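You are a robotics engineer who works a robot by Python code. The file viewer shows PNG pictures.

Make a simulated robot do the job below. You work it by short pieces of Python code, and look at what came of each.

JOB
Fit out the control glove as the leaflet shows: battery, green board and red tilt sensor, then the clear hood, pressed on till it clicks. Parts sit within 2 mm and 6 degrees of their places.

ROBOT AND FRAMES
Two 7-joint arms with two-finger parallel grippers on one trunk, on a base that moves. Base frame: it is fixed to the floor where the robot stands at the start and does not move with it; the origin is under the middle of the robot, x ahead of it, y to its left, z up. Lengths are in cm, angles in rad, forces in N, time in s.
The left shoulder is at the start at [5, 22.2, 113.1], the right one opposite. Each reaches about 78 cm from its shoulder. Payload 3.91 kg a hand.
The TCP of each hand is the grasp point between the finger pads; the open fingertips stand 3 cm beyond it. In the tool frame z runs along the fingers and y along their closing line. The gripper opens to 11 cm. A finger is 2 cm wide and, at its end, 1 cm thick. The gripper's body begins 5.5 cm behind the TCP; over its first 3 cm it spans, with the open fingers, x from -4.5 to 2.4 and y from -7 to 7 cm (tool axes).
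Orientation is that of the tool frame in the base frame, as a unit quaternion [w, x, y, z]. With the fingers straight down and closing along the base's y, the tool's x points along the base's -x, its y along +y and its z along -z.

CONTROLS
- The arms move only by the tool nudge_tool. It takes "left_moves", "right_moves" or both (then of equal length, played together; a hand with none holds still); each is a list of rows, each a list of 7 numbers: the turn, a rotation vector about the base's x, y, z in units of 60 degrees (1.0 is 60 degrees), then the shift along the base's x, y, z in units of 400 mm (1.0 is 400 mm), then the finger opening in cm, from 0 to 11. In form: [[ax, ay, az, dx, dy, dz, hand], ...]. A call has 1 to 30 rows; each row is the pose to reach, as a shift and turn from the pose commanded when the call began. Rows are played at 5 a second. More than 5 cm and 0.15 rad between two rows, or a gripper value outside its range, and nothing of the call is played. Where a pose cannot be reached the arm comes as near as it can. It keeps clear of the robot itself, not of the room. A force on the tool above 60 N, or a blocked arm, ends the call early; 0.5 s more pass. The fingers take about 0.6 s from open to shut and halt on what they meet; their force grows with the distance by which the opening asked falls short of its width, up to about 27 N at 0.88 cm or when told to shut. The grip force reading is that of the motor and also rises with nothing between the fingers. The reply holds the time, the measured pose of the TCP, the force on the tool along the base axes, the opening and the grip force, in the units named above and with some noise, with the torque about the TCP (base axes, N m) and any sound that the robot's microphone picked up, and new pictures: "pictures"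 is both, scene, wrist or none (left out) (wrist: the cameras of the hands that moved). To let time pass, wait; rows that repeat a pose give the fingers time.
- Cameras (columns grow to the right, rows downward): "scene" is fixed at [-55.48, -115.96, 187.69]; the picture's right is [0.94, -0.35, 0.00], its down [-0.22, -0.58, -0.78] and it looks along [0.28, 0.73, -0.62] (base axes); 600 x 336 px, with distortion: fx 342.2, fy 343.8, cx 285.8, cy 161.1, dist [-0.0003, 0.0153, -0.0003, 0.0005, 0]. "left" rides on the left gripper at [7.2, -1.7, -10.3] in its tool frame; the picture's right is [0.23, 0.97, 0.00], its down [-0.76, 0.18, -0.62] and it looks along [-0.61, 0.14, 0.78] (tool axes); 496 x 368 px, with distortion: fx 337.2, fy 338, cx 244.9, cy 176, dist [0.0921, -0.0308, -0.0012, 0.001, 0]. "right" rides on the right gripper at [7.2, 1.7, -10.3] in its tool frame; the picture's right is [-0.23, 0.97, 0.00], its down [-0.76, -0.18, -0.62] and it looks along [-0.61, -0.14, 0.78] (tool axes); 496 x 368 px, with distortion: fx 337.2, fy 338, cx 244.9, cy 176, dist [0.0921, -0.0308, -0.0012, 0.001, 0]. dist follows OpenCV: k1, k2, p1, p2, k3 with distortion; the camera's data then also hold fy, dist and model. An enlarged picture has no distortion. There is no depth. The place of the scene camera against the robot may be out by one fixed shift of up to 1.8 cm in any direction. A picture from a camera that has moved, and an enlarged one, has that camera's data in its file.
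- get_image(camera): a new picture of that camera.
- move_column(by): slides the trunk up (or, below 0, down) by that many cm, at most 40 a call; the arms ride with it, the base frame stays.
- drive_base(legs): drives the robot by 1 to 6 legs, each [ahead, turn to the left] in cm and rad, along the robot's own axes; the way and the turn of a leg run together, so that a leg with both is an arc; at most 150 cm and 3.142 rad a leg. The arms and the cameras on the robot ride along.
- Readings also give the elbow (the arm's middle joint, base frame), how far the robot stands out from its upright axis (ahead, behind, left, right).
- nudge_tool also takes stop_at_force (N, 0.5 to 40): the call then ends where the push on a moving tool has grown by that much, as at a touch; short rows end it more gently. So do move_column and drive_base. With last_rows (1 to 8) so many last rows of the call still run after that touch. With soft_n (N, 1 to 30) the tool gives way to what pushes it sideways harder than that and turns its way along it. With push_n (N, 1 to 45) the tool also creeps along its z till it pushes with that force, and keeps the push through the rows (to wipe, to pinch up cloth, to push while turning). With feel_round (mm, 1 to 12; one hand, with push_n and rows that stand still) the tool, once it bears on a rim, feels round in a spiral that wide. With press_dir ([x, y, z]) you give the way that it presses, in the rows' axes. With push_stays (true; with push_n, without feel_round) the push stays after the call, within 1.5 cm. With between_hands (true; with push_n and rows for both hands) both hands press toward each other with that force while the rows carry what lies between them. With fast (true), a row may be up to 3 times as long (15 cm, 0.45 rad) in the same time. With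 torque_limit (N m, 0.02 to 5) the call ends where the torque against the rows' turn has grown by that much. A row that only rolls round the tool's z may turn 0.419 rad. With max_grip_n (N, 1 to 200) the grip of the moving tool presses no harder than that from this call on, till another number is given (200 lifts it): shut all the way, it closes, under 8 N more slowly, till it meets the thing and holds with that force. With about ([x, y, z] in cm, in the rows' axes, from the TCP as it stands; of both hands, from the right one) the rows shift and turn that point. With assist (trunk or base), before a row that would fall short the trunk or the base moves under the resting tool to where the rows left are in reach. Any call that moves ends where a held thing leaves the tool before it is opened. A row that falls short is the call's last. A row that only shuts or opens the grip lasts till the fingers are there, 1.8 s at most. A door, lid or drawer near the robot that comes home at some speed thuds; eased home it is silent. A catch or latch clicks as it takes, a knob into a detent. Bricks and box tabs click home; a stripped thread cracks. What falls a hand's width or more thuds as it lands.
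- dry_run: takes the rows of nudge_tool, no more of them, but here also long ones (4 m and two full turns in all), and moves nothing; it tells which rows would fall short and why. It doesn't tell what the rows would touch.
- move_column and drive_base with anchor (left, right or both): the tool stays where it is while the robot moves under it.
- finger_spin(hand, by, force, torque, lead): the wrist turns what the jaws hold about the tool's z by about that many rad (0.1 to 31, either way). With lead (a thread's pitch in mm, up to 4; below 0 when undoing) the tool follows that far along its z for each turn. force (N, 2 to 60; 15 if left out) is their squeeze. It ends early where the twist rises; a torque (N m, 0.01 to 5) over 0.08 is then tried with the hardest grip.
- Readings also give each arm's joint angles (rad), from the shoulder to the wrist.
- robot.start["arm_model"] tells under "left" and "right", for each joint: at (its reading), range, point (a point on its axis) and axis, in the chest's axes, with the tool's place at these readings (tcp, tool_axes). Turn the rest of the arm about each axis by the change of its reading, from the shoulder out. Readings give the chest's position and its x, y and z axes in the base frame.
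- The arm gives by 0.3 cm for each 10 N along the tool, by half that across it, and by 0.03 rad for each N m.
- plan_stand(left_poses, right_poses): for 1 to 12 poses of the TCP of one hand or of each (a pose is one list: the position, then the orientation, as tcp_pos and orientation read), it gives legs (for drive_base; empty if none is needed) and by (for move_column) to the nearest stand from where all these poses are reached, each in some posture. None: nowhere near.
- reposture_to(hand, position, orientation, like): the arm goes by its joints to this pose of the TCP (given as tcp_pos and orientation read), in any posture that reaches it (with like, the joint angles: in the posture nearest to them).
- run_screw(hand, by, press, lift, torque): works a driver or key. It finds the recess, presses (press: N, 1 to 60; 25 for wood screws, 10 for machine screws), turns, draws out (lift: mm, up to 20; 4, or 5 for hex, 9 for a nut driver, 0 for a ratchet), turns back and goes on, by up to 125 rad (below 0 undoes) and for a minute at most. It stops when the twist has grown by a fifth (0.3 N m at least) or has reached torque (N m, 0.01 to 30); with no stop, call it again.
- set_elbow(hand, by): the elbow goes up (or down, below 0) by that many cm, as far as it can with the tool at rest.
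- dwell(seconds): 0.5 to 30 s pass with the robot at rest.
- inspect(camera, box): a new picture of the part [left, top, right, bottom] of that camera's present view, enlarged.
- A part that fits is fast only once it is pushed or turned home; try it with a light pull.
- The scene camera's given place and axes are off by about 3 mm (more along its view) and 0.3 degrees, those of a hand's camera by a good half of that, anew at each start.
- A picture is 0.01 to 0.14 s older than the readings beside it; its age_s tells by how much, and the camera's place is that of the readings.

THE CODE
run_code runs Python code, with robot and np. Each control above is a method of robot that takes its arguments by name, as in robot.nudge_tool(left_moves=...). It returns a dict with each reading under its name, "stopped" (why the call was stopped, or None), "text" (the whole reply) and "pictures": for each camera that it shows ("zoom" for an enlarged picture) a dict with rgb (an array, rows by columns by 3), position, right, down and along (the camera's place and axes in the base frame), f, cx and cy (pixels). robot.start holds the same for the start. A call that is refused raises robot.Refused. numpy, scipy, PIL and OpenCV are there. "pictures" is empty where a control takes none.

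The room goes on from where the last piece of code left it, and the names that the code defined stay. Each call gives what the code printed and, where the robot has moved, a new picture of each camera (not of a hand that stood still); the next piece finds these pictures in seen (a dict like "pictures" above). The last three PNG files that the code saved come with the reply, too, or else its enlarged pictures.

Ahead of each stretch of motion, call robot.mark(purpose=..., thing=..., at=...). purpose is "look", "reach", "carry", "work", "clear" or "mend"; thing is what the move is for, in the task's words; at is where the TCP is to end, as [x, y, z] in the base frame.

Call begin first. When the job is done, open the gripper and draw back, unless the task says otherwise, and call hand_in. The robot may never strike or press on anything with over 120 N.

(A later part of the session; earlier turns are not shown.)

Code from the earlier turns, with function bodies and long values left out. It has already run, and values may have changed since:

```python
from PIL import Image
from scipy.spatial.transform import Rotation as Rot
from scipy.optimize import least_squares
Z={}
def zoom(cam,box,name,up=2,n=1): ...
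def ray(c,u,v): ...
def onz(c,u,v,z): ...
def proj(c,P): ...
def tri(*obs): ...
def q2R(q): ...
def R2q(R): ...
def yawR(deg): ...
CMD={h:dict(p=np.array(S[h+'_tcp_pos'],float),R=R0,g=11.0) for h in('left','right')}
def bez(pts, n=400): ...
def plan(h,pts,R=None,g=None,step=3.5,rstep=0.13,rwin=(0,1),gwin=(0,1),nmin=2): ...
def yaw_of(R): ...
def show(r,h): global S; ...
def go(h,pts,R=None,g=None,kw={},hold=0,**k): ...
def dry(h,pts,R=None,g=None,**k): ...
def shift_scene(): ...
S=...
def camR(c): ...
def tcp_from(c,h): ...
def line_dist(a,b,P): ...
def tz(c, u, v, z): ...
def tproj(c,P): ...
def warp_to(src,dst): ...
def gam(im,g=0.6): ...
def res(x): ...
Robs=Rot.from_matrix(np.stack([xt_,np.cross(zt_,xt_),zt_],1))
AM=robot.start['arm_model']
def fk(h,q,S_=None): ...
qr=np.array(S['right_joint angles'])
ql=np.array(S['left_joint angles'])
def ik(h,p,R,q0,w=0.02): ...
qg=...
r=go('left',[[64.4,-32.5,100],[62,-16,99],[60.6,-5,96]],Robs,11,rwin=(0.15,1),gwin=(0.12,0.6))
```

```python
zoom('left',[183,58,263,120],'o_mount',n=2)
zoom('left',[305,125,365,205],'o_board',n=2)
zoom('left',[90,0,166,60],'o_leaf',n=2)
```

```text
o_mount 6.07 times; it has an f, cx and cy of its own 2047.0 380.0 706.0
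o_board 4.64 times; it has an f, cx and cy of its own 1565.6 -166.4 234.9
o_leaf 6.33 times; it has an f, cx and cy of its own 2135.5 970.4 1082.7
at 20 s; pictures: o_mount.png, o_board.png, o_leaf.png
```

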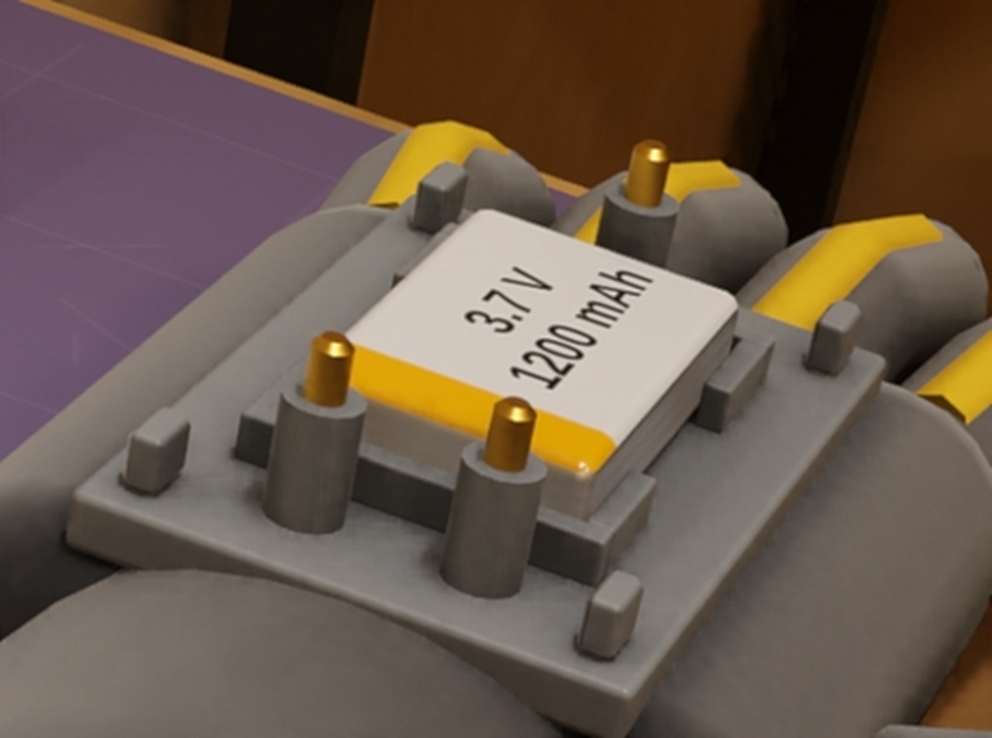

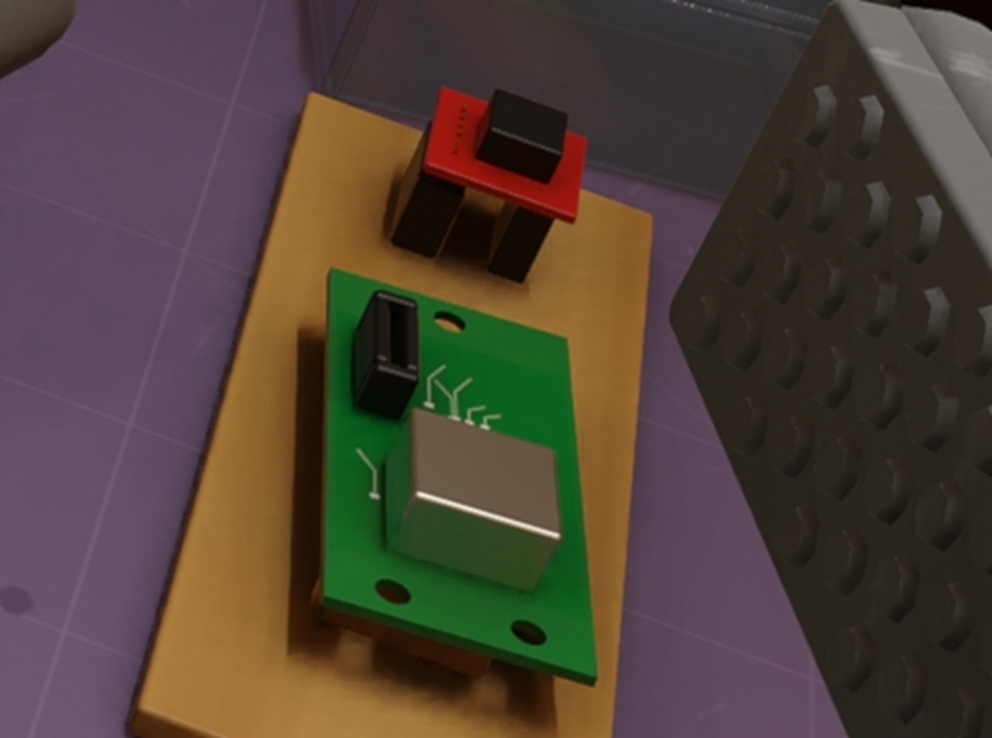

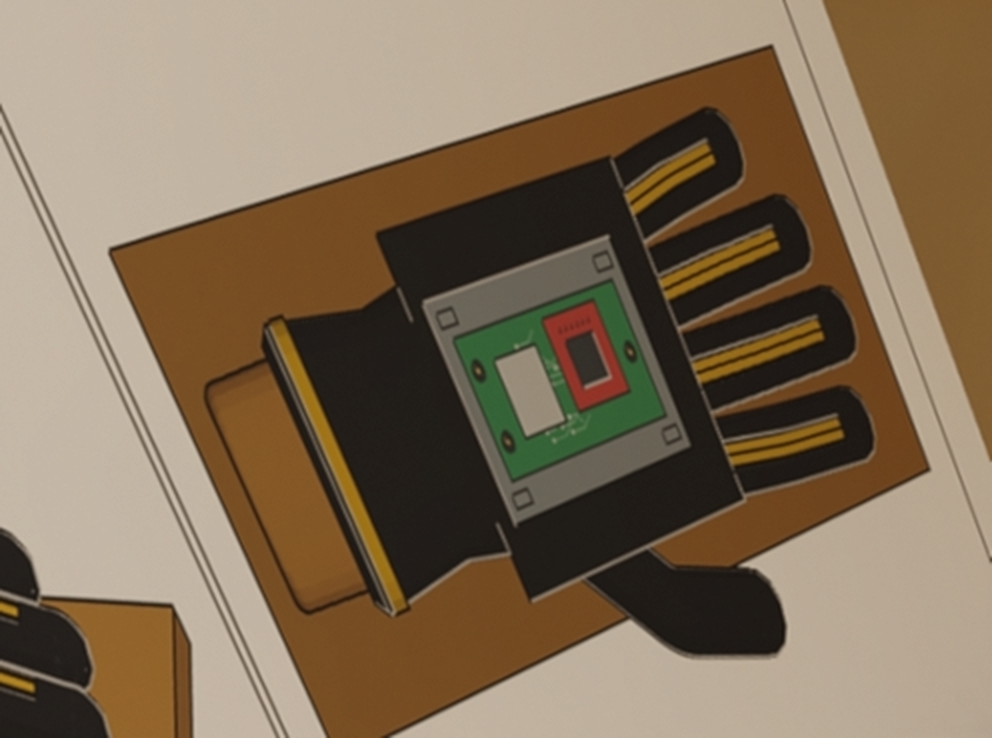

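```python
zoom('left',[316,128,352,160],'o_sens',n=4); Image.fromarray(gam(Z['o_sens']['rgb'],0.5)).save('o_sens.png')
zoom('left',[305,92,385,152],'o_hood',n=2)
zoom('left',[10,15,86,75],'o_leaf2',n=2)
```

```text
o_sens 11.58 times; it has an f, cx and cy of its own 3906.0 -775.7 551.2
o_hood 6.19 times; it has an f, cx and cy of its own 2088.9 -363.4 514.1
o_leaf2 6.30 times; it has an f, cx and cy of its own 2123.7 1444.7 978.0
at 20 s; pictures: o_sens.png, o_hood.png, o_leaf2.png
```

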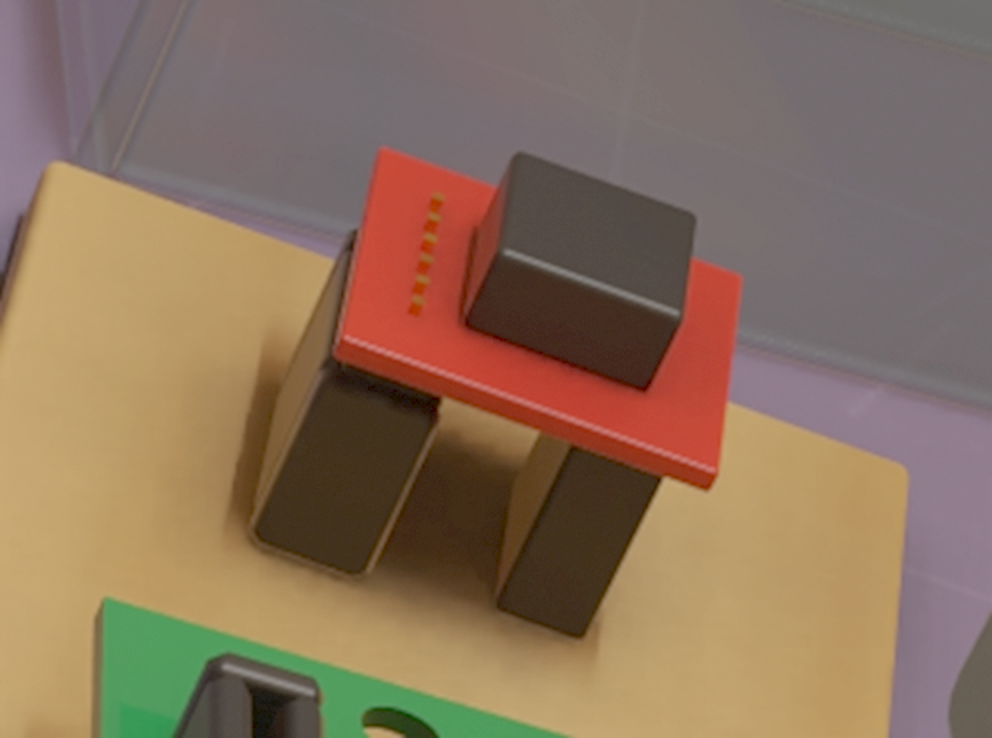

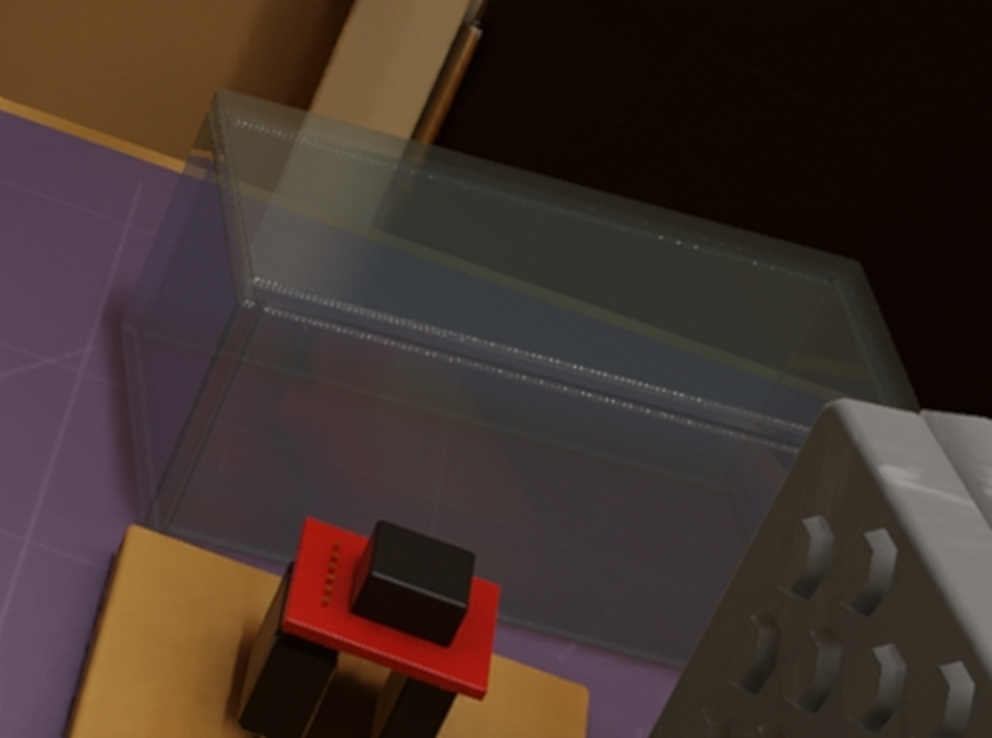

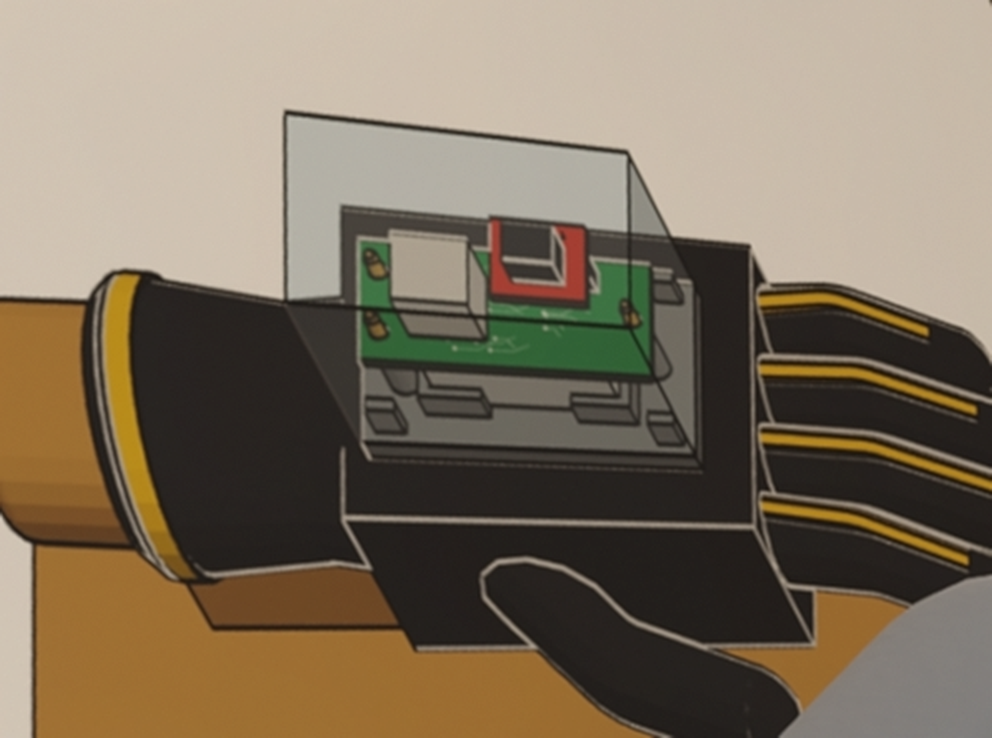

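```python
print(qg, fk('right',qg)[2][3])
def dry_js(qg,n=24):
    c=CMD['right']; p0,R0_,_=fk('right',qr); rows=[]
    for t in np.linspace(0,1,n+1)[1:]:
        p,R,P=fk('right',qr+(qg-qr)*t); R=yawR(yaw_of(R)[0])
        rows.append([*((R*R0_.inv()).as_rotvec()/(np.pi/3)),*((p-p0)/40),11])
    print(robot.dry_run(right_moves=[[float(x) for x in r] for r in rows])['text'])
dry_js(qg)
dry('right',[[33,-52,96],[48.8,-30.3,95],[49.1,-29.6,85.3]],yawR(-92.7),5.5)
dry('right',[[30,-54,105],[36,-50,96],[48.8,-30.3,95],[49.1,-29.6,85.3]],yawR(-92.7),5.5)
dry('right',[[27,-54,105],[30,-52,92],[48.8,-30.3,93],[49.1,-29.6,85.3]],yawR(-92.7),5.5)
```

```text
[ 1.732  0.507 -1.821  2.005 -1.513  1.357 -0.562] [ 31.352 -51.566 116.996]
right hand would fall short: row 20, 21, 22, 23, 24 (row 20: joint 1, 2 at its end (1 is at the shoulder); short by 0.8 cm and 0.0 rad; another posture of the arm reaches the last pose; with assist the robot looks for a place from which the rows are in reach)
18 right hand would fall short: row 14, 15, 16, 17, 18 (row 14: joint 1, 2 at its end (1 is at the shoulder); short by 2.4 cm and 0.052 rad; another posture of the arm reaches the last pose; with assist the robot looks for a place from which the rows are in reach)
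20 right hand would fall short: row 15, 16, 17, 18, 19, 20 (row 15: joint 1, 2 at its end (1 is at the shoulder); short by 0.3 cm and 0.0 rad; another posture of the arm reaches the last pose; with assist the robot looks for a place from which the rows are in reach)
22 every row is in reach
at 20 s; pictures: scene
```

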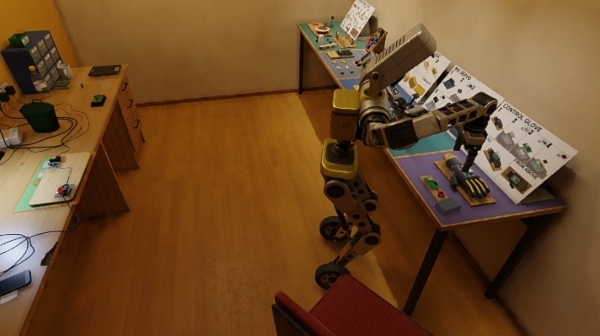

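```python
def rowto(h,p,R,g):
    c=CMD[h]; return [float(x) for x in [*((R*c['R'].inv()).as_rotvec()/(np.pi/3)),*((np.array(p)-c['p'])/40),g]]
def dry2(pts,**k):
    rows,end=plan('right',pts,yawR(-92.7),5.5,**k)
    ex=[rowto('right',[49.1,-29.7,81.9],yawR(-92.7),5),rowto('right',[49.1,-29.7,93],yawR(-92.7),5),rowto('right',[64.4,-32.7,93],yawR(-99.7),5),rowto('right',[64.4,-32.7,88],yawR(-99.7),5)]
    print(pts,len(rows),robot.dry_run(right_moves=rows+ex)['text'][:120])
for w in ([33.9,-50.2,90],[33.9,-50.2,93],[31,-50,90],[31,-50,93],[29,-50,90],[29,-50,93],[30,-46,90],[27,-48,90]):
    dry2([w,[48.6,-30.5,90],[49.1,-29.6,85.3]],rwin=(0,0.9))
for w in ([33.9,-50.2],[32,-50.2],[30,-50.2],[30,-47],[28,-50]):
    dry2([w+[100],w+[90],[48.6,-30.5,90],[49.1,-29.6,85.3]],rwin=(0,0.9))
```

```text
[[33.9, -50.2, 90], [48.6, -30.5, 90], [49.1, -29.6, 85.3]] 18 right hand would fall short: row 14, 15, 16, 17, 18, 19, 20, 21, 22 (row 14: joint 1, 2 at its end (1 is at the shoulder
[[33.9, -50.2, 93], [48.6, -30.5, 90], [49.1, -29.6, 85.3]] 18 right hand would fall short: row 14, 15, 16, 17, 18, 19, 20, 21, 22 (row 14: joint 1, 2 at its end (1 is at the shoulder
[[31, -50, 90], [48.6, -30.5, 90], [49.1, -29.6, 85.3]] 19 right hand would fall short: row 15, 16, 17, 18, 19, 20, 21, 22, 23 (row 15: joint 1, 2 at its end (1 is at the shoulder
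[[31, -50, 93], [48.6, -30.5, 90], [49.1, -29.6, 85.3]] 18 right hand would fall short: row 14, 15, 16, 17, 18, 19, 20, 21, 22 (row 14: joint 1, 2 at its end (1 is at the shoulder
[[29, -50, 90], [48.6, -30.5, 90], [49.1, -29.6, 85.3]] 19 right hand would fall short: row 15, 16, 17, 18, 19, 20, 21, 22, 23 (row 15: joint 1, 2 at its end (1 is at the shoulder
[[29, -50, 93], [48.6, -30.5, 90], [49.1, -29.6, 85.3]] 18 right hand would fall short: row 14, 15, 16, 17, 18, 19, 20, 21, 22 (row 14: joint 1, 2 at its end (1 is at the shoulder
[[30, -46, 90], [48.6, -30.5, 90], [49.1, -29.6, 85.3]] 18 right hand would fall short: row 14, 15, 16, 17, 18, 19, 20, 21, 22 (row 14: joint 1, 2 at its end (1 is at the shoulder
[[27, -48, 90], [48.6, -30.5, 90], [49.1, -29.6, 85.3]] 19 right hand would fall short: row 15, 16, 17, 18, 19, 20, 21, 22, 23 (row 15: joint 1, 2 at its end (1 is at the shoulder
[[33.9, -50.2, 100], [33.9, -50.2, 90], [48.6, -30.5, 90], [49.1, -29.6, 85.3]] 20 right hand would fall short: row 16, 17, 18, 19, 20, 21, 22, 23, 24 (row 16: joint 1, 2 at its end (1 is at the shoulder
[[32, -50.2, 100], [32, -50.2, 90], [48.6, -30.5, 90], [49.1, -29.6, 85.3]] 20 right hand would fall short: row 16, 17, 18, 19, 20, 21, 22, 23, 24 (row 16: joint 1, 2 at its end (1 is at the shoulder
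[[30, -50.2, 100], [30, -50.2, 90], [48.6, -30.5, 90], [49.1, -29.6, 85.3]] 21 right hand would fall short: row 17, 18, 19, 20, 21, 22, 23, 24, 25 (row 17: joint 1, 2 at its end (1 is at the shoulder
[[30, -47, 100], [30, -47, 90], [48.6, -30.5, 90], [49.1, -29.6, 85.3]] 20 right hand would fall short: row 16, 17, 18, 19, 20, 21, 22, 23, 24 (row 16: joint 1, 2 at its end (1 is at the shoulder
[[28, -50, 100], [28, -50, 90], [48.6, -30.5, 90], [49.1, -29.6, 85.3]] 21 every row is in reach
at 20 s; pictures: scene
```

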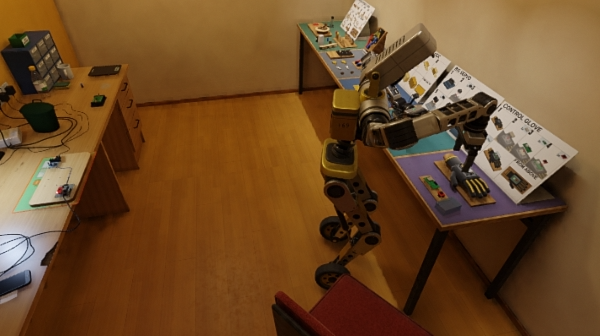

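```python
robot.mark(purpose='reach',thing='green board',at=[49.1,-29.7,82.0])
done=False
for pos,q0 in [([49.1,-29.6,91],[1.3,0.8,-1.4,1.8,-1.3,1.6,-1.5]),([49.1,-29.6,91],[1.0,0.8,-1.2,1.8,-1.6,1.6,-1.5]),([49.1,-29.6,95],[1.3,0.8,-1.4,1.8,-1.3,1.6,-1.5]),([47,-33,96],[1.0,0.8,-1.2,1.8,-1.6,1.6,-1.5])]:
    qg,e=ik('right',np.array(pos,float),yawR(-92.7),np.array(q0)); print(pos,qg,fk('right',qg)[2][3])
    try:
        r=robot.reposture_to(hand='right',position=pos,orientation=R2q(yawR(-92.7)),like=[float(x) for x in qg])
        CMD['right']=dict(p=np.array(pos,float),R=yawR(-92.7),g=11.0); show(r,'right'); print(r['right_joint angles'],r['right_elbow']); done=True; break
    except robot.Refused as ex: print(ex)
```

```text
[49.1, -29.6, 91] [ 1.383  0.528 -1.476  2.002 -1.718  1.638 -0.575] [ 30.74  -51.819 108.36 ]
stopped: None | t 29.2 | pos [49.02, -29.56, 90.94] cmd [ 49.1 -29.6  91. ] ypr [-92.431   0.324   0.007] F [0.5, 0.8, -0.5] T [-0.02, -0.02, 0.01] w 11.0 gf 0.1
[1.391, 0.529, -1.48, 2.004, -1.71, 1.637, -0.578] [30.72, -52.1, 108.81]
at 29 s; pictures: scene, right, left
```

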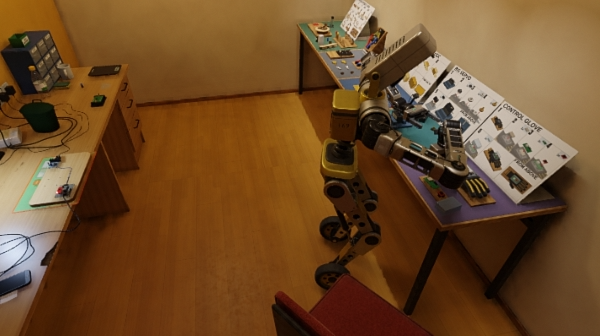

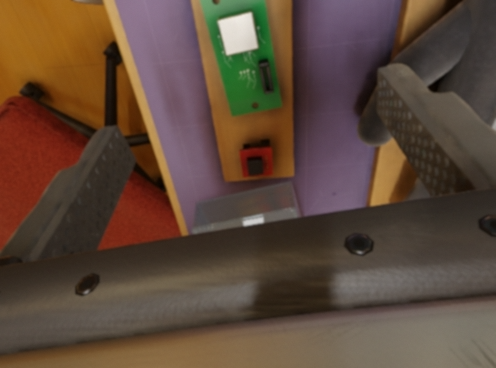

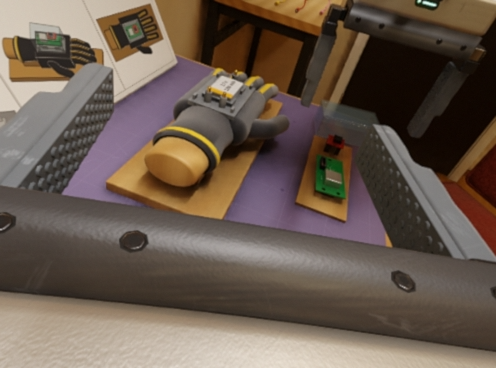

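```python
S1=S
zoom('right',[180,0,310,122],'r_b1',n=2)
zoom('right',[225,130,290,185],'r_s1',n=2)
zoom('left',[285,70,435,205],'o_b1',n=2)
```

```text
r_b1 3.13 times; it has an f, cx and cy of its own 1053.8 247.7 536.0
r_s1 6.73 times; it has an f, cx and cy of its own 2268.4 163.5 308.1
o_b1 2.76 times; it has an f, cx and cy of its own 931.4 -62.5 288.8
at 29 s; pictures: r_b1.png, r_s1.png, o_b1.png
```

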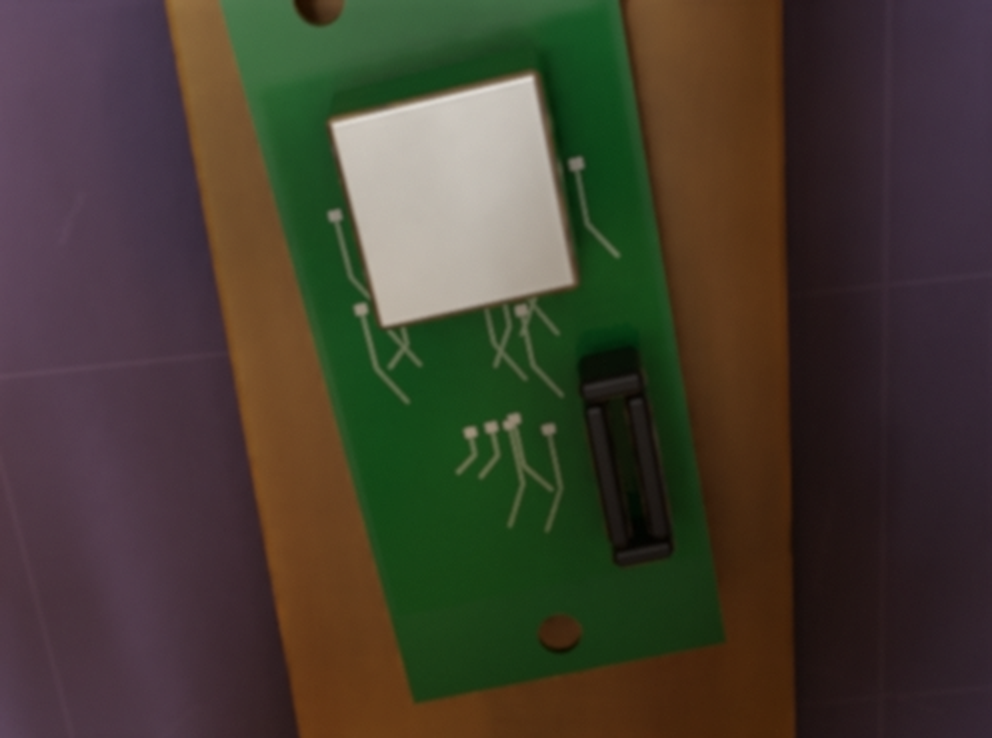

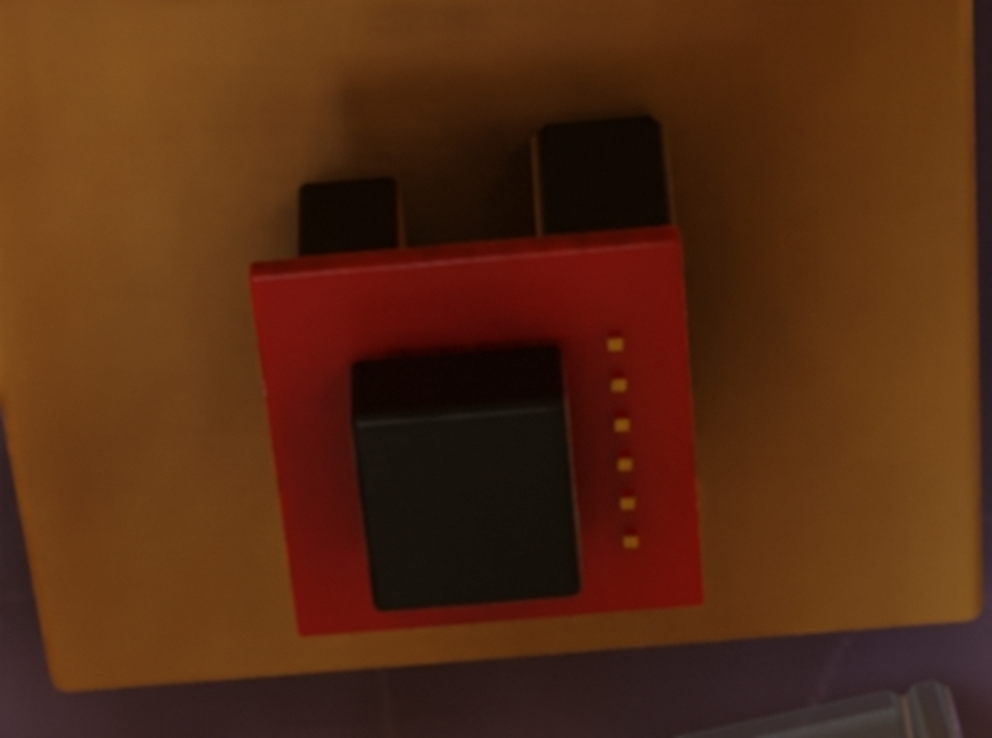

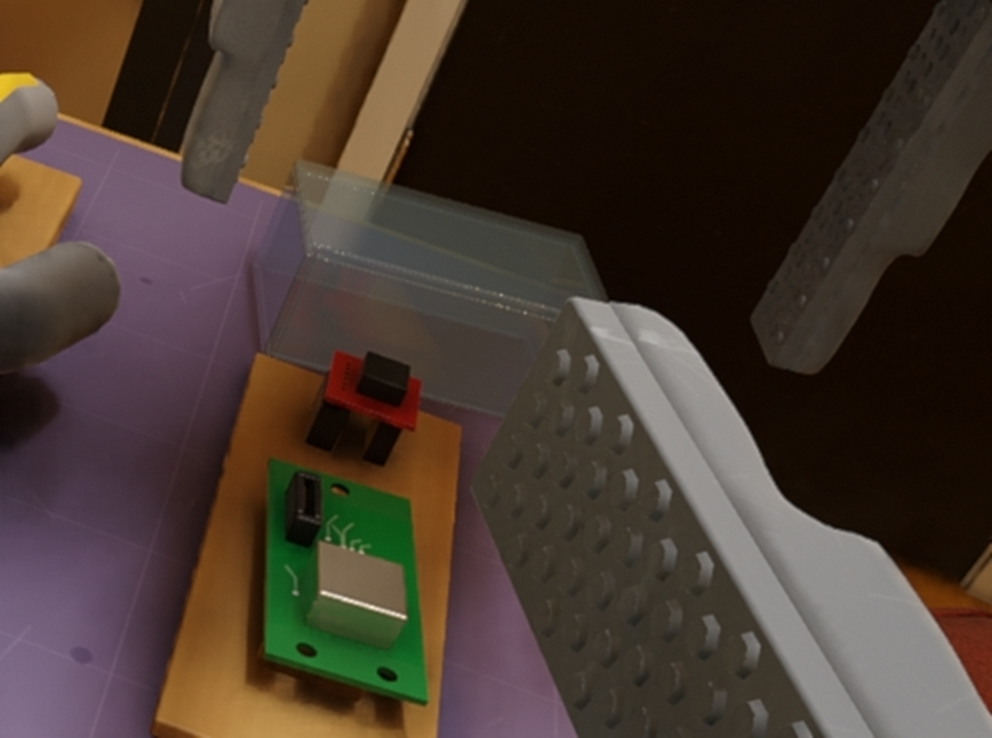

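```python
a=zoom('right',[85,115,155,175],'r_f1',n=2,up=1); b=zoom('right',[355,55,435,125],'r_f2',n=2,up=1)
c=zoom('left',[292,80,332,112],'o_f2',n=2,up=1); d=zoom('left',[398,112,438,144],'o_f1',n=2,up=1)
Image.fromarray(gam(np.vstack([np.hstack([a['rgb'],b['rgb']]),np.hstack([c['rgb'],d['rgb']])]))).save('a.png')
print(Z['o_board']['position'],Z['o_f1']['position'])
```

```text
r_f1 6.21 times; it has an f, cx and cy of its own 2094.6 1013.3 374.3
r_f2 5.36 times; it has an f, cx and cy of its own 1807.8 -536.6 633.5
o_f2 11.67 times; it has an f, cx and cy of its own 3936.1 -527.7 1106.4
o_f1 11.70 times; it has an f, cx and cy of its own 3946.3 -1728.3 730.9
[ 60.85   5.55 103.26] [ 60.86   5.55 103.27]
at 29 s; pictures: o_f2.png, o_f1.png, a.png
```

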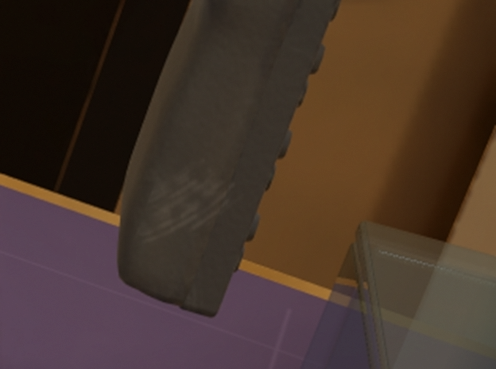

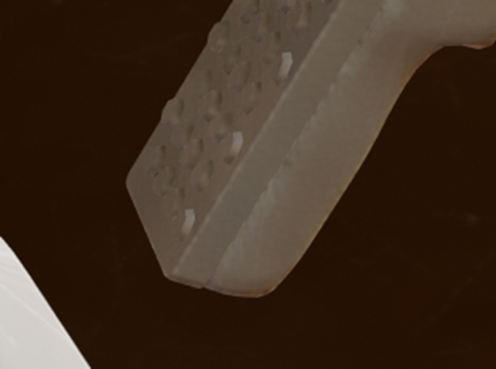

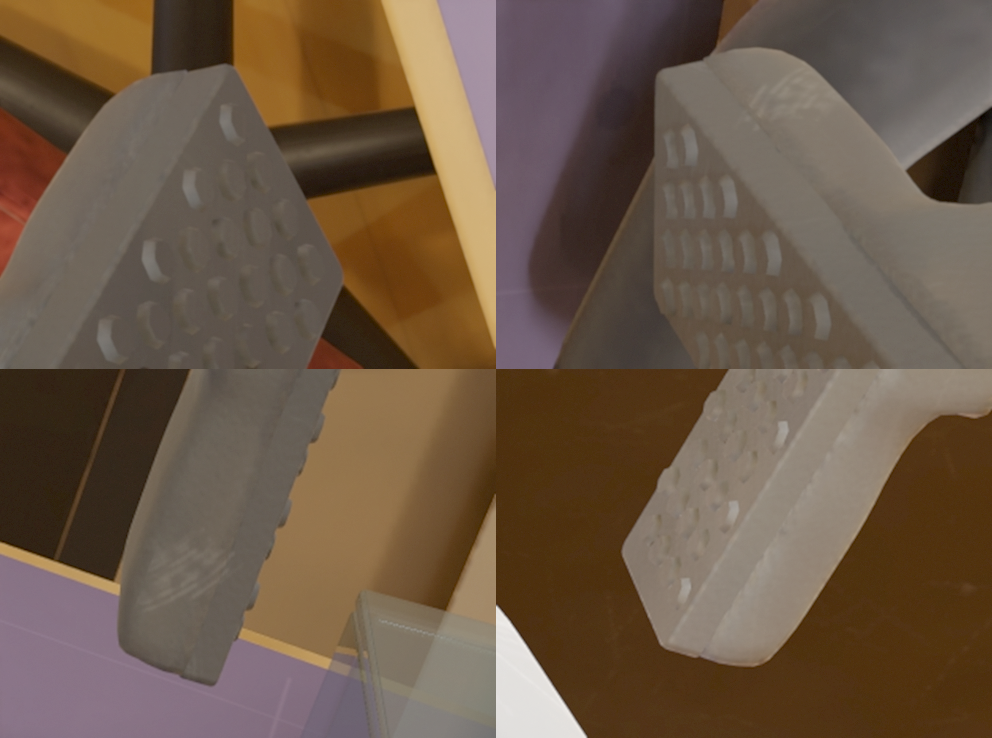

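```python
VIEW={}
for v,ns in dict(R0='r_board r_mount r_sens r_hood r_mat',SC='s_board s_mount s_sens s_hood s_mat s_bay2',L2='l_board l_bay l_bay2',O='o_board o_mount o_sens o_hood o_b1 o_f1 o_f2',R1='r_b1 r_s1 r_f1 r_f2',L3='l_bay3 l_bay4 l_bat_out',R0b='r_bay2',L0='l_mat').items():
    for n in ns.split(): VIEW[n]=v
OBS={
'h1':dict(r_board=(159,425),s_board=(716,424),l_board=(781,122),o_board=(449,322),r_b1=(560,633)),
'h2':dict(r_board=(813,236),s_board=(415,174),l_board=(598,609),o_board=(528,632)),
'h3':dict(r_board=(823,397),l_board=(481,597),o_board=(393,591)),
'c1':dict(r_board=(89,277),s_board=(641,468),l_board=(936,99),o_board=(567,338),r_b1=(415,703)),
'c2':dict(r_board=(137,585),s_board=(828,423),o_board=(331,268),r_b1=(724,641)),
'c3':dict(r_board=(859,152),s_board=(354,167),l_board=(642,645),o_board=(597,676)),
'c4':dict(r_board=(875,467),s_board=(536,124),l_board=(413,620),o_board=(326,595)),
'pA':dict(l_board=(525,472),o_board=(374,496),r_b1=(576,163)),
'pB':dict(r_board=(387,421),o_board=(429,404),r_b1=(549,429)),
'pC':dict(r_board=(392,348),l_board=(717,320),r_b1=(471,432)),
'pD':dict(r_board=(530,252),l_board=(718,431),r_b1=(361,310)),
'pE':dict(r_board=(623,236),r_b1=(335,215)),
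'pF':dict(r_board=(509,400),l_board=(622,393),r_b1=(521,311)),
'can1':dict(r_board=(551,316),s_board=(528,236),l_board=(729,461),o_board=(557,449),r_b1=(381,330)),
'can2':dict(r_board=(566,492),s_board=(626,213),l_board=(592,447),o_board=(413,407),r_b1=(580,287)),
'can3':dict(r_board=(746,285),s_board=(459,161),l_board=(659,592),o_board=(562,537),r_b1=(328,119)),
'can4':dict(r_board=(760,463),l_board=(531,578),o_board=(414,494),r_b1=(538,69)),
's1':dict(r_sens=(239,266),s_sens=(581,383),o_sens=(743,275),r_s1=(301,635)),
's2':dict(r_sens=(275,632),s_sens=(732,362),o_sens=(381,147),r_s1=(703,603)),
's3':dict(r_sens=(679,240),s_sens=(487,266),o_sens=(719,471),r_s1=(250,277)),
's4':dict(r_sens=(706,607),s_sens=(636,243),o_sens=(342,337),r_s1=(681,238)),
'd1':dict(r_sens=(367,577),o_sens=(438,197),r_s1=(631,542)),
'd6':dict(r_sens=(601,564),o_sens=(417,300),r_s1=(615,344)),
'pin1':dict(r_mount=(222,486),s_mount=(851,324),o_mount=(652,145),l_bay3=(523,244),r_bay2=(820,438)),
'pin2':dict(r_mount=(834,400),s_mount=(555,71),o_mount=(516,402),l_bay4=(492,605)),
'pin3':dict(r_mount=(825,516),s_mount=(653,58),o_mount=(334,336)),
'm1':dict(r_mount=(112,199),s_mount=(698,480),o_mount=(887,359),r_bay2=(503,141)),
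'm2':dict(r_mount=(127,551),s_mount=(1007,432),r_bay2=(630,641)),
'm3':dict(r_mount=(918,160),s_mount=(386,131),o_mount=(633,697)),
'm4':dict(o_mount=(75,491),r_mount=(886,517),l_bat_out=(86,628)),
'w1':dict(r_mount=(288,303),l_bay2=(831,165),l_bay3=(728,376),r_bay2=(815,168)),
'w2':dict(r_mount=(291,501),l_bay2=(243,8),l_bay3=(207,256)),
'w3':dict(r_mount=(260,283),l_bay2=(903,120),l_bay3=(789,337),o_mount=(776,341),r_bay2=(768,157)),
'w4':dict(r_mount=(408,277),l_bay2=(804,440),l_bay3=(706,592),o_mount=(731,396)),
'q1':dict(r_mount=(219,451),o_mount=(641,200),l_bay3=(517,206),r_bay2=(785,406)),
'q2':dict(r_mount=(826,366),o_mount=(504,461),l_bay4=(481,539)),
'q3':dict(r_mount=(817,482),o_mount=(323,396)),
'spot':dict(r_board=(848,691),l_board=(152,531),s_board=(695,160),o_board=(15,600)),
'pc':dict(s_mat=(271,193),r_mat=(799,98),l_mat=(849,337)),
'tc':dict(s_mat=(246,159),r_mat=(864,94),l_mat=(922,366)),
'sp1':dict(s_mat=(550,408),r_mat=(362,251),l_mat=(322,294)),
'sp2':dict(s_mat=(672,478),r_mat=(225,327),l_mat=(148,313)),
'g1':dict(l_board=(347,237),r_board=(423,658),o_board=(186,255),r_b1=(885,286)),
'g2':dict(l_board=(189,556),r_board=(876,633),o_board=(65,630)),
'f1n':dict(r_f1=(231,63),o_f1=(166,278)),'f1f':dict(r_f1=(345,280),o_f1=(124,184)),'f2n':dict(r_f2=(160,70),o_f2=(216,318)),
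}
def solveBA(extra=None):
    vs=sorted(set(VIEW[n] for o in OBS.values() for n in o)); ks=list(OBS)
    X0=np.array([tri(*[(n,*uv) for n,uv in OBS[k].items()])[0] for k in ks])
    ref={}
    for n,v in VIEW.items(): ref.setdefault(v,n)
    I=[(i,vs.index(VIEW[n]),(uv[0]-Z[n]['cx'])/Z[n]['f'],(uv[1]-Z[n]['cy'])/Z[n]['f'],min(Z[n]['f'],5000)/2.0) for i,k in enumerate(ks) for n,uv in OBS[k].items()]
    I=np.array(I); pi,vi=I[:,0].astype(int),I[:,1].astype(int)
    P0=np.array([Z[ref[v]]['position'] for v in vs]); Rv=Rot.concatenate([camR(Z[ref[v]]) for v in vs])
    sig=np.array([[1.5]*3+[0.007]*3 if v=='SC' else [0.2]*3+[0.0045]*3 for v in vs])
    def un(x): 
        D=x[:6*len(vs)].reshape(-1,6); return D,X0+x[6*len(vs):].reshape(-1,3)
    def f(x):
        D,X=un(x); R=Rot.from_rotvec(D[:,3:])*Rv
        d=R[vi].inv().apply(X[pi]-P0[vi]-D[vi,:3]); e=(d[:,:2]/d[:,2:]-I[:,2:4])*I[:,4:]
        W=dict(zip(ks,X)); ex=[]
        for grp in (['spot','pc','tc','sp1','sp2','g1','g2'],['h1','h2','h3','c1','c2','c3','c4','pA','pB','pC','pD','pE','pF'],['m1','m2','m3','m4'],['pin1','pin2','pin3'],['q1','q2','q3']):
            z=np.array([W[k][2] for k in grp]); ex+=list((z-z.mean())/0.02)
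        return np.r_[e.ravel(),(D/sig).ravel(),ex]
    s=least_squares(f,np.zeros(6*len(vs)+3*len(ks)),loss='soft_l1')
    D,X=un(s.x); W=dict(zip(ks,X)); R=Rot.from_rotvec(D[:,3:])*Rv
    V={v:(P0[i]+D[i,:3],R[i]) for i,v in enumerate(vs)}
    e=s.fun[:2*len(I)].reshape(-1,2); print('rms',np.sqrt((e**2).mean()),'bad',[(ks[pi[j]],vs[vi[j]],e[j].round(1)) for j in range(len(I)) if np.abs(e[j]).max()>1.8])
    for i,v in enumerate(vs): print(v,D[i,:3],np.degrees(D[i,3:]))
    return W,V
W,V=solveBA()
for k in W: print(k,W[k])
```

```text
rms 4.8182943886083125 bad [('pin1', 'R0b', array([ 2. , -0.2])), ('g1', 'O', array([-26.8,  83.3]))]
L0 [-0.028 -0.041 -0.031] [-0.003  0.053 -0.087]
L2 [0.12  0.01  0.086] [ 0.158  0.028 -0.188]
L3 [-0.026  0.018 -0.022] [0.11  0.117 0.099]
O [-0.052  0.043 -0.03 ] [-0.064 -0.19  -0.132]
R0 [-0.114 -0.064  0.116] [ 0.049 -0.032  0.024]
R0b [ 0.116  0.028 -0.032] [-0.088 -0.011  0.051]
R1 [-0.011 -0.012 -0.064] [-0.145  0.043  0.012]
SC [ 0.677  0.901 -0.261] [-0.055  0.128 -0.068]
h1 [ 48.718 -33.09   79.879]
h2 [ 48.173 -26.234  79.88 ]
h3 [ 49.975 -26.322  79.885]
c1 [ 46.911 -33.485  79.89 ]
c2 [ 50.48  -33.673  79.884]
c3 [ 47.331 -25.697  79.896]
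c4 [ 50.88  -25.881  79.89 ]
pA [ 50.119 -28.279  79.889]
pB [ 49.198 -30.775  79.893]
pC [ 48.399 -30.588  79.892]
pD [ 47.677 -29.062  79.892]
pE [ 47.717 -28.117  79.89 ]
pF [ 49.24  -29.505  79.896]
can1 [ 47.951 -29.002  80.854]
can2 [ 49.914 -29.11   80.862]
can3 [ 48.066 -27.042  80.858]
can4 [ 50.023 -27.135  80.877]
s1 [ 46.269 -38.623  80.432]
s2 [ 48.62  -39.034  80.418]
s3 [ 46.693 -36.084  80.425]
s4 [ 49.061 -36.474  80.417]
d1 [ 48.331 -38.389  80.525]
d6 [ 48.566 -37.003  80.521]
pin1 [ 63.668 -36.082  87.051]
pin2 [ 63.896 -29.205  87.058]
pin3 [ 65.688 -29.513  87.058]
m1 [ 60.727 -36.684  85.216]
m2 [ 66.235 -37.615  85.226]
m3 [ 62.206 -27.82   85.221]
m4 [ 67.706 -28.756  85.235]
w1 [ 62.262 -34.99   85.742]
w2 [ 65.351 -35.508  85.747]
w3 [ 61.925 -35.227  85.707]
w4 [ 62.184 -33.612  85.707]
q1 [ 63.672 -36.087  86.456]
q2 [ 63.942 -29.221  86.45 ]
q3 [ 65.701 -29.518  86.459]
spot [ 54.479 -26.26   78.255]
pc [45.005 -6.699 78.267]
tc [45.278 -5.158 78.268]
sp1 [ 46.488 -17.199  78.27 ]
sp2 [ 47.733 -20.726  78.269]
g1 [ 52.956 -30.837  78.285]
g2 [ 53.803 -25.887  78.265]
f1n [ 43.454 -28.322  88.088]
f1f [ 43.298 -30.365  87.999]
f2n [ 54.615 -28.78   88.087]
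at 29 s; pictures: none, as the robot has not moved
```

```python
del OBS['g1']['o_board']
W,V=solveBA()
bc=(W['h1']+(W['h2']+W['h3'])/2)/2; fc=(W['f1n']+W['f2n'])/2+np.array([-0.043,-1.0,-0.03]); print(bc,fc)
def Rz(d): return Rot.from_euler('z',d,degrees=True)
d=bc+[0,0,-0.6]-fc; p=CMD['right']['p']
rows,end=plan('right',[p+d],Rz(-0.6)*CMD['right']['R'],5.0,step=1.8,gwin=(0,0.55))
rows+=[rows[-1][:6]+[0.0]]
r=robot.nudge_tool(right_moves=rows,max_grip_n=20); CMD['right']=end; CMD['right']['g']=0.0; show(r,'right'); S2=r
zoom('right',[150,20,345,200],'r_b2',n=2)
zoom('left',[295,135,375,205],'o_b2',n=2)
```

```text
rms 0.4019698824825986 bad [('pin1', 'R0b', array([ 2. , -0.2]))]
L0 [-0.029 -0.04  -0.035] [-0.     0.056 -0.082]
L2 [0.115 0.013 0.093] [ 0.133  0.018 -0.195]
L3 [-0.026  0.014 -0.022] [0.105 0.12  0.102]
O [-0.052  0.044 -0.042] [-0.08  -0.188 -0.133]
R0 [-0.107 -0.058  0.123] [ 0.035 -0.019  0.023]
R0b [ 0.116  0.026 -0.033] [-0.091 -0.01   0.05 ]
R1 [-0.012 -0.015 -0.058] [-0.143  0.042  0.014]
SC [ 0.68   0.921 -0.217] [-0.075  0.133 -0.066]
[ 48.895 -29.69   79.878] [ 48.989 -29.556  88.056]
stopped: None | t 32.4 | pos [48.94, -29.56, 82.4] cmd [ 49.006 -29.733  82.222] ypr [-93.162   0.004  -0.162] F [0.1, -0.3, 0.0] T [-0.02, -0.03, 0.01] w 3.51 gf 16.2
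   > right joints allow a turn about the tool's z of: [3.84, -2.443]
r_b2 2.09 times; it has an f, cx and cy of its own 704.0 242.7 318.7
o_b2 5.30 times; it has an f, cx and cy of its own 1786.6 -224.2 215.9
at 32 s; pictures: scene, right, r_b2.png, o_b2.png
```

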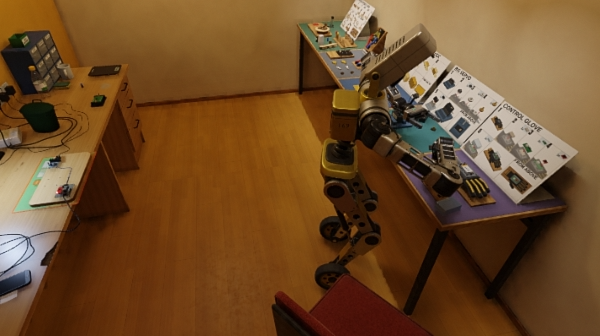

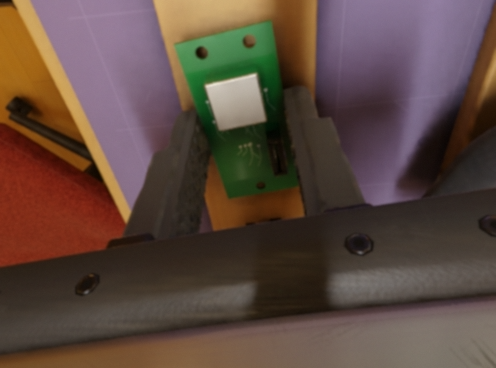

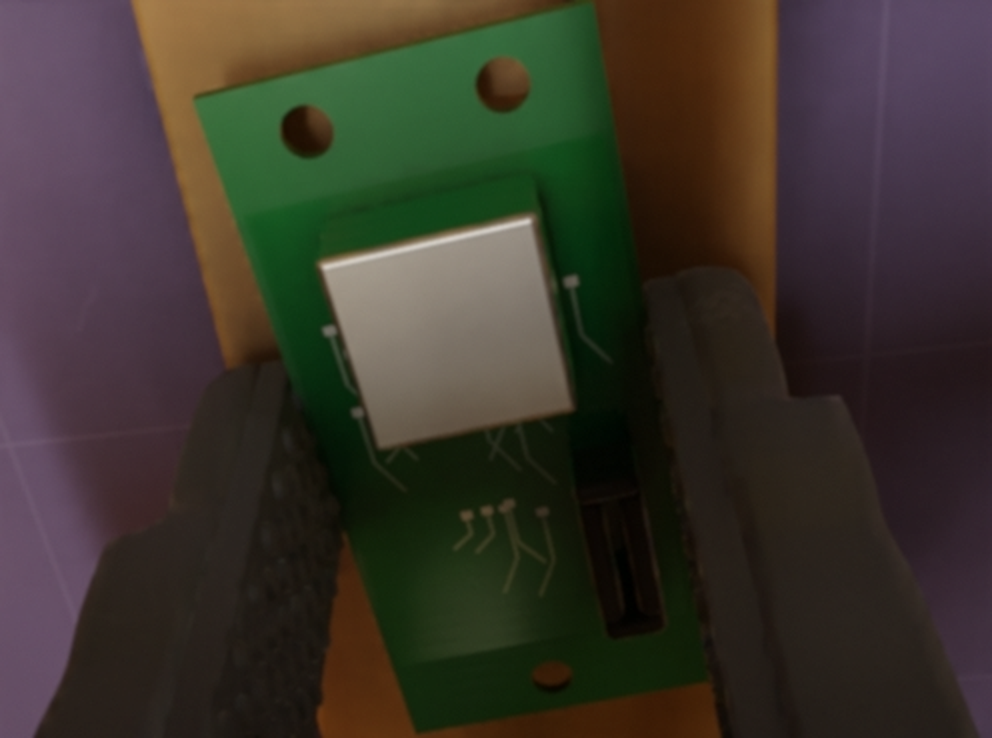

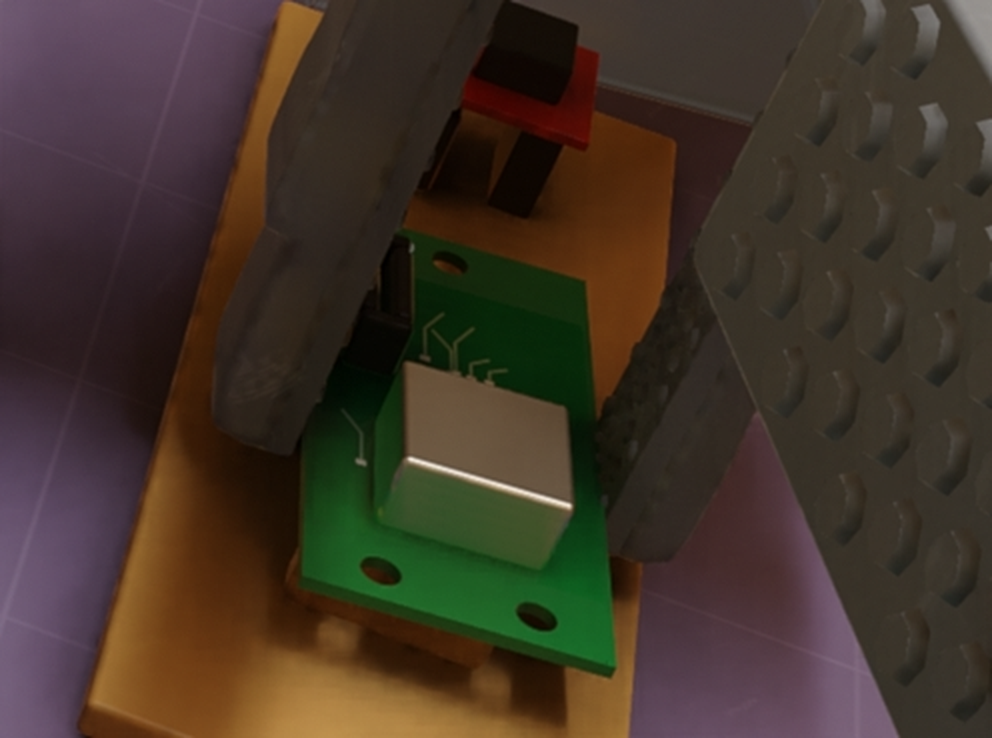

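```python
mc=(W['pin1']+(W['pin2']+W['pin3'])/2)/2
def ang(v): return np.degrees(np.arctan2(v[1],v[0]))
myaw=ang((W['pin2']+W['pin3'])/2-W['pin1']); byaw=ang((W['h2']+W['h3'])/2-W['h1']); print(mc,myaw,byaw)
d=mc+[0,0,0.86]-bc; p=CMD['right']['p']; Pgrip=p.copy()
robot.mark(purpose='carry',thing='green board',at=[64.3,-32.7,89.0])
r=go('right',[p+[0,0,11],p+[d[0],d[1],11],p+d],Rz(myaw-byaw)*CMD['right']['R'],step=2.4,rwin=(0.15,0.9)); S3=r
zoom('right',[120,0,360,200],'r_b3',n=2)
zoom('left',[180,48,270,122],'o_b3',n=2)
```

```text
[ 64.229 -32.725  87.053] 80.51184915986008 87.00806715089855
14 rows
stopped: None | t 35.5 | pos [64.51, -32.85, 90.29] cmd [ 64.339 -32.769  90.257] ypr [-99.816   0.102  -0.235] F [0.1, -0.1, -0.1] T [0.0, 0.02, -0.01] w 3.51 gf 16.4
   > right joints allow a turn about the tool's z of: [4.014, -2.094]
r_b3 1.89 times; it has an f, cx and cy of its own 636.1 257.1 323.5
o_b3 5.09 times; it has an f, cx and cy of its own 1716.5 348.6 641.2
at 36 s; pictures: scene, right, r_b3.png, o_b3.png
```

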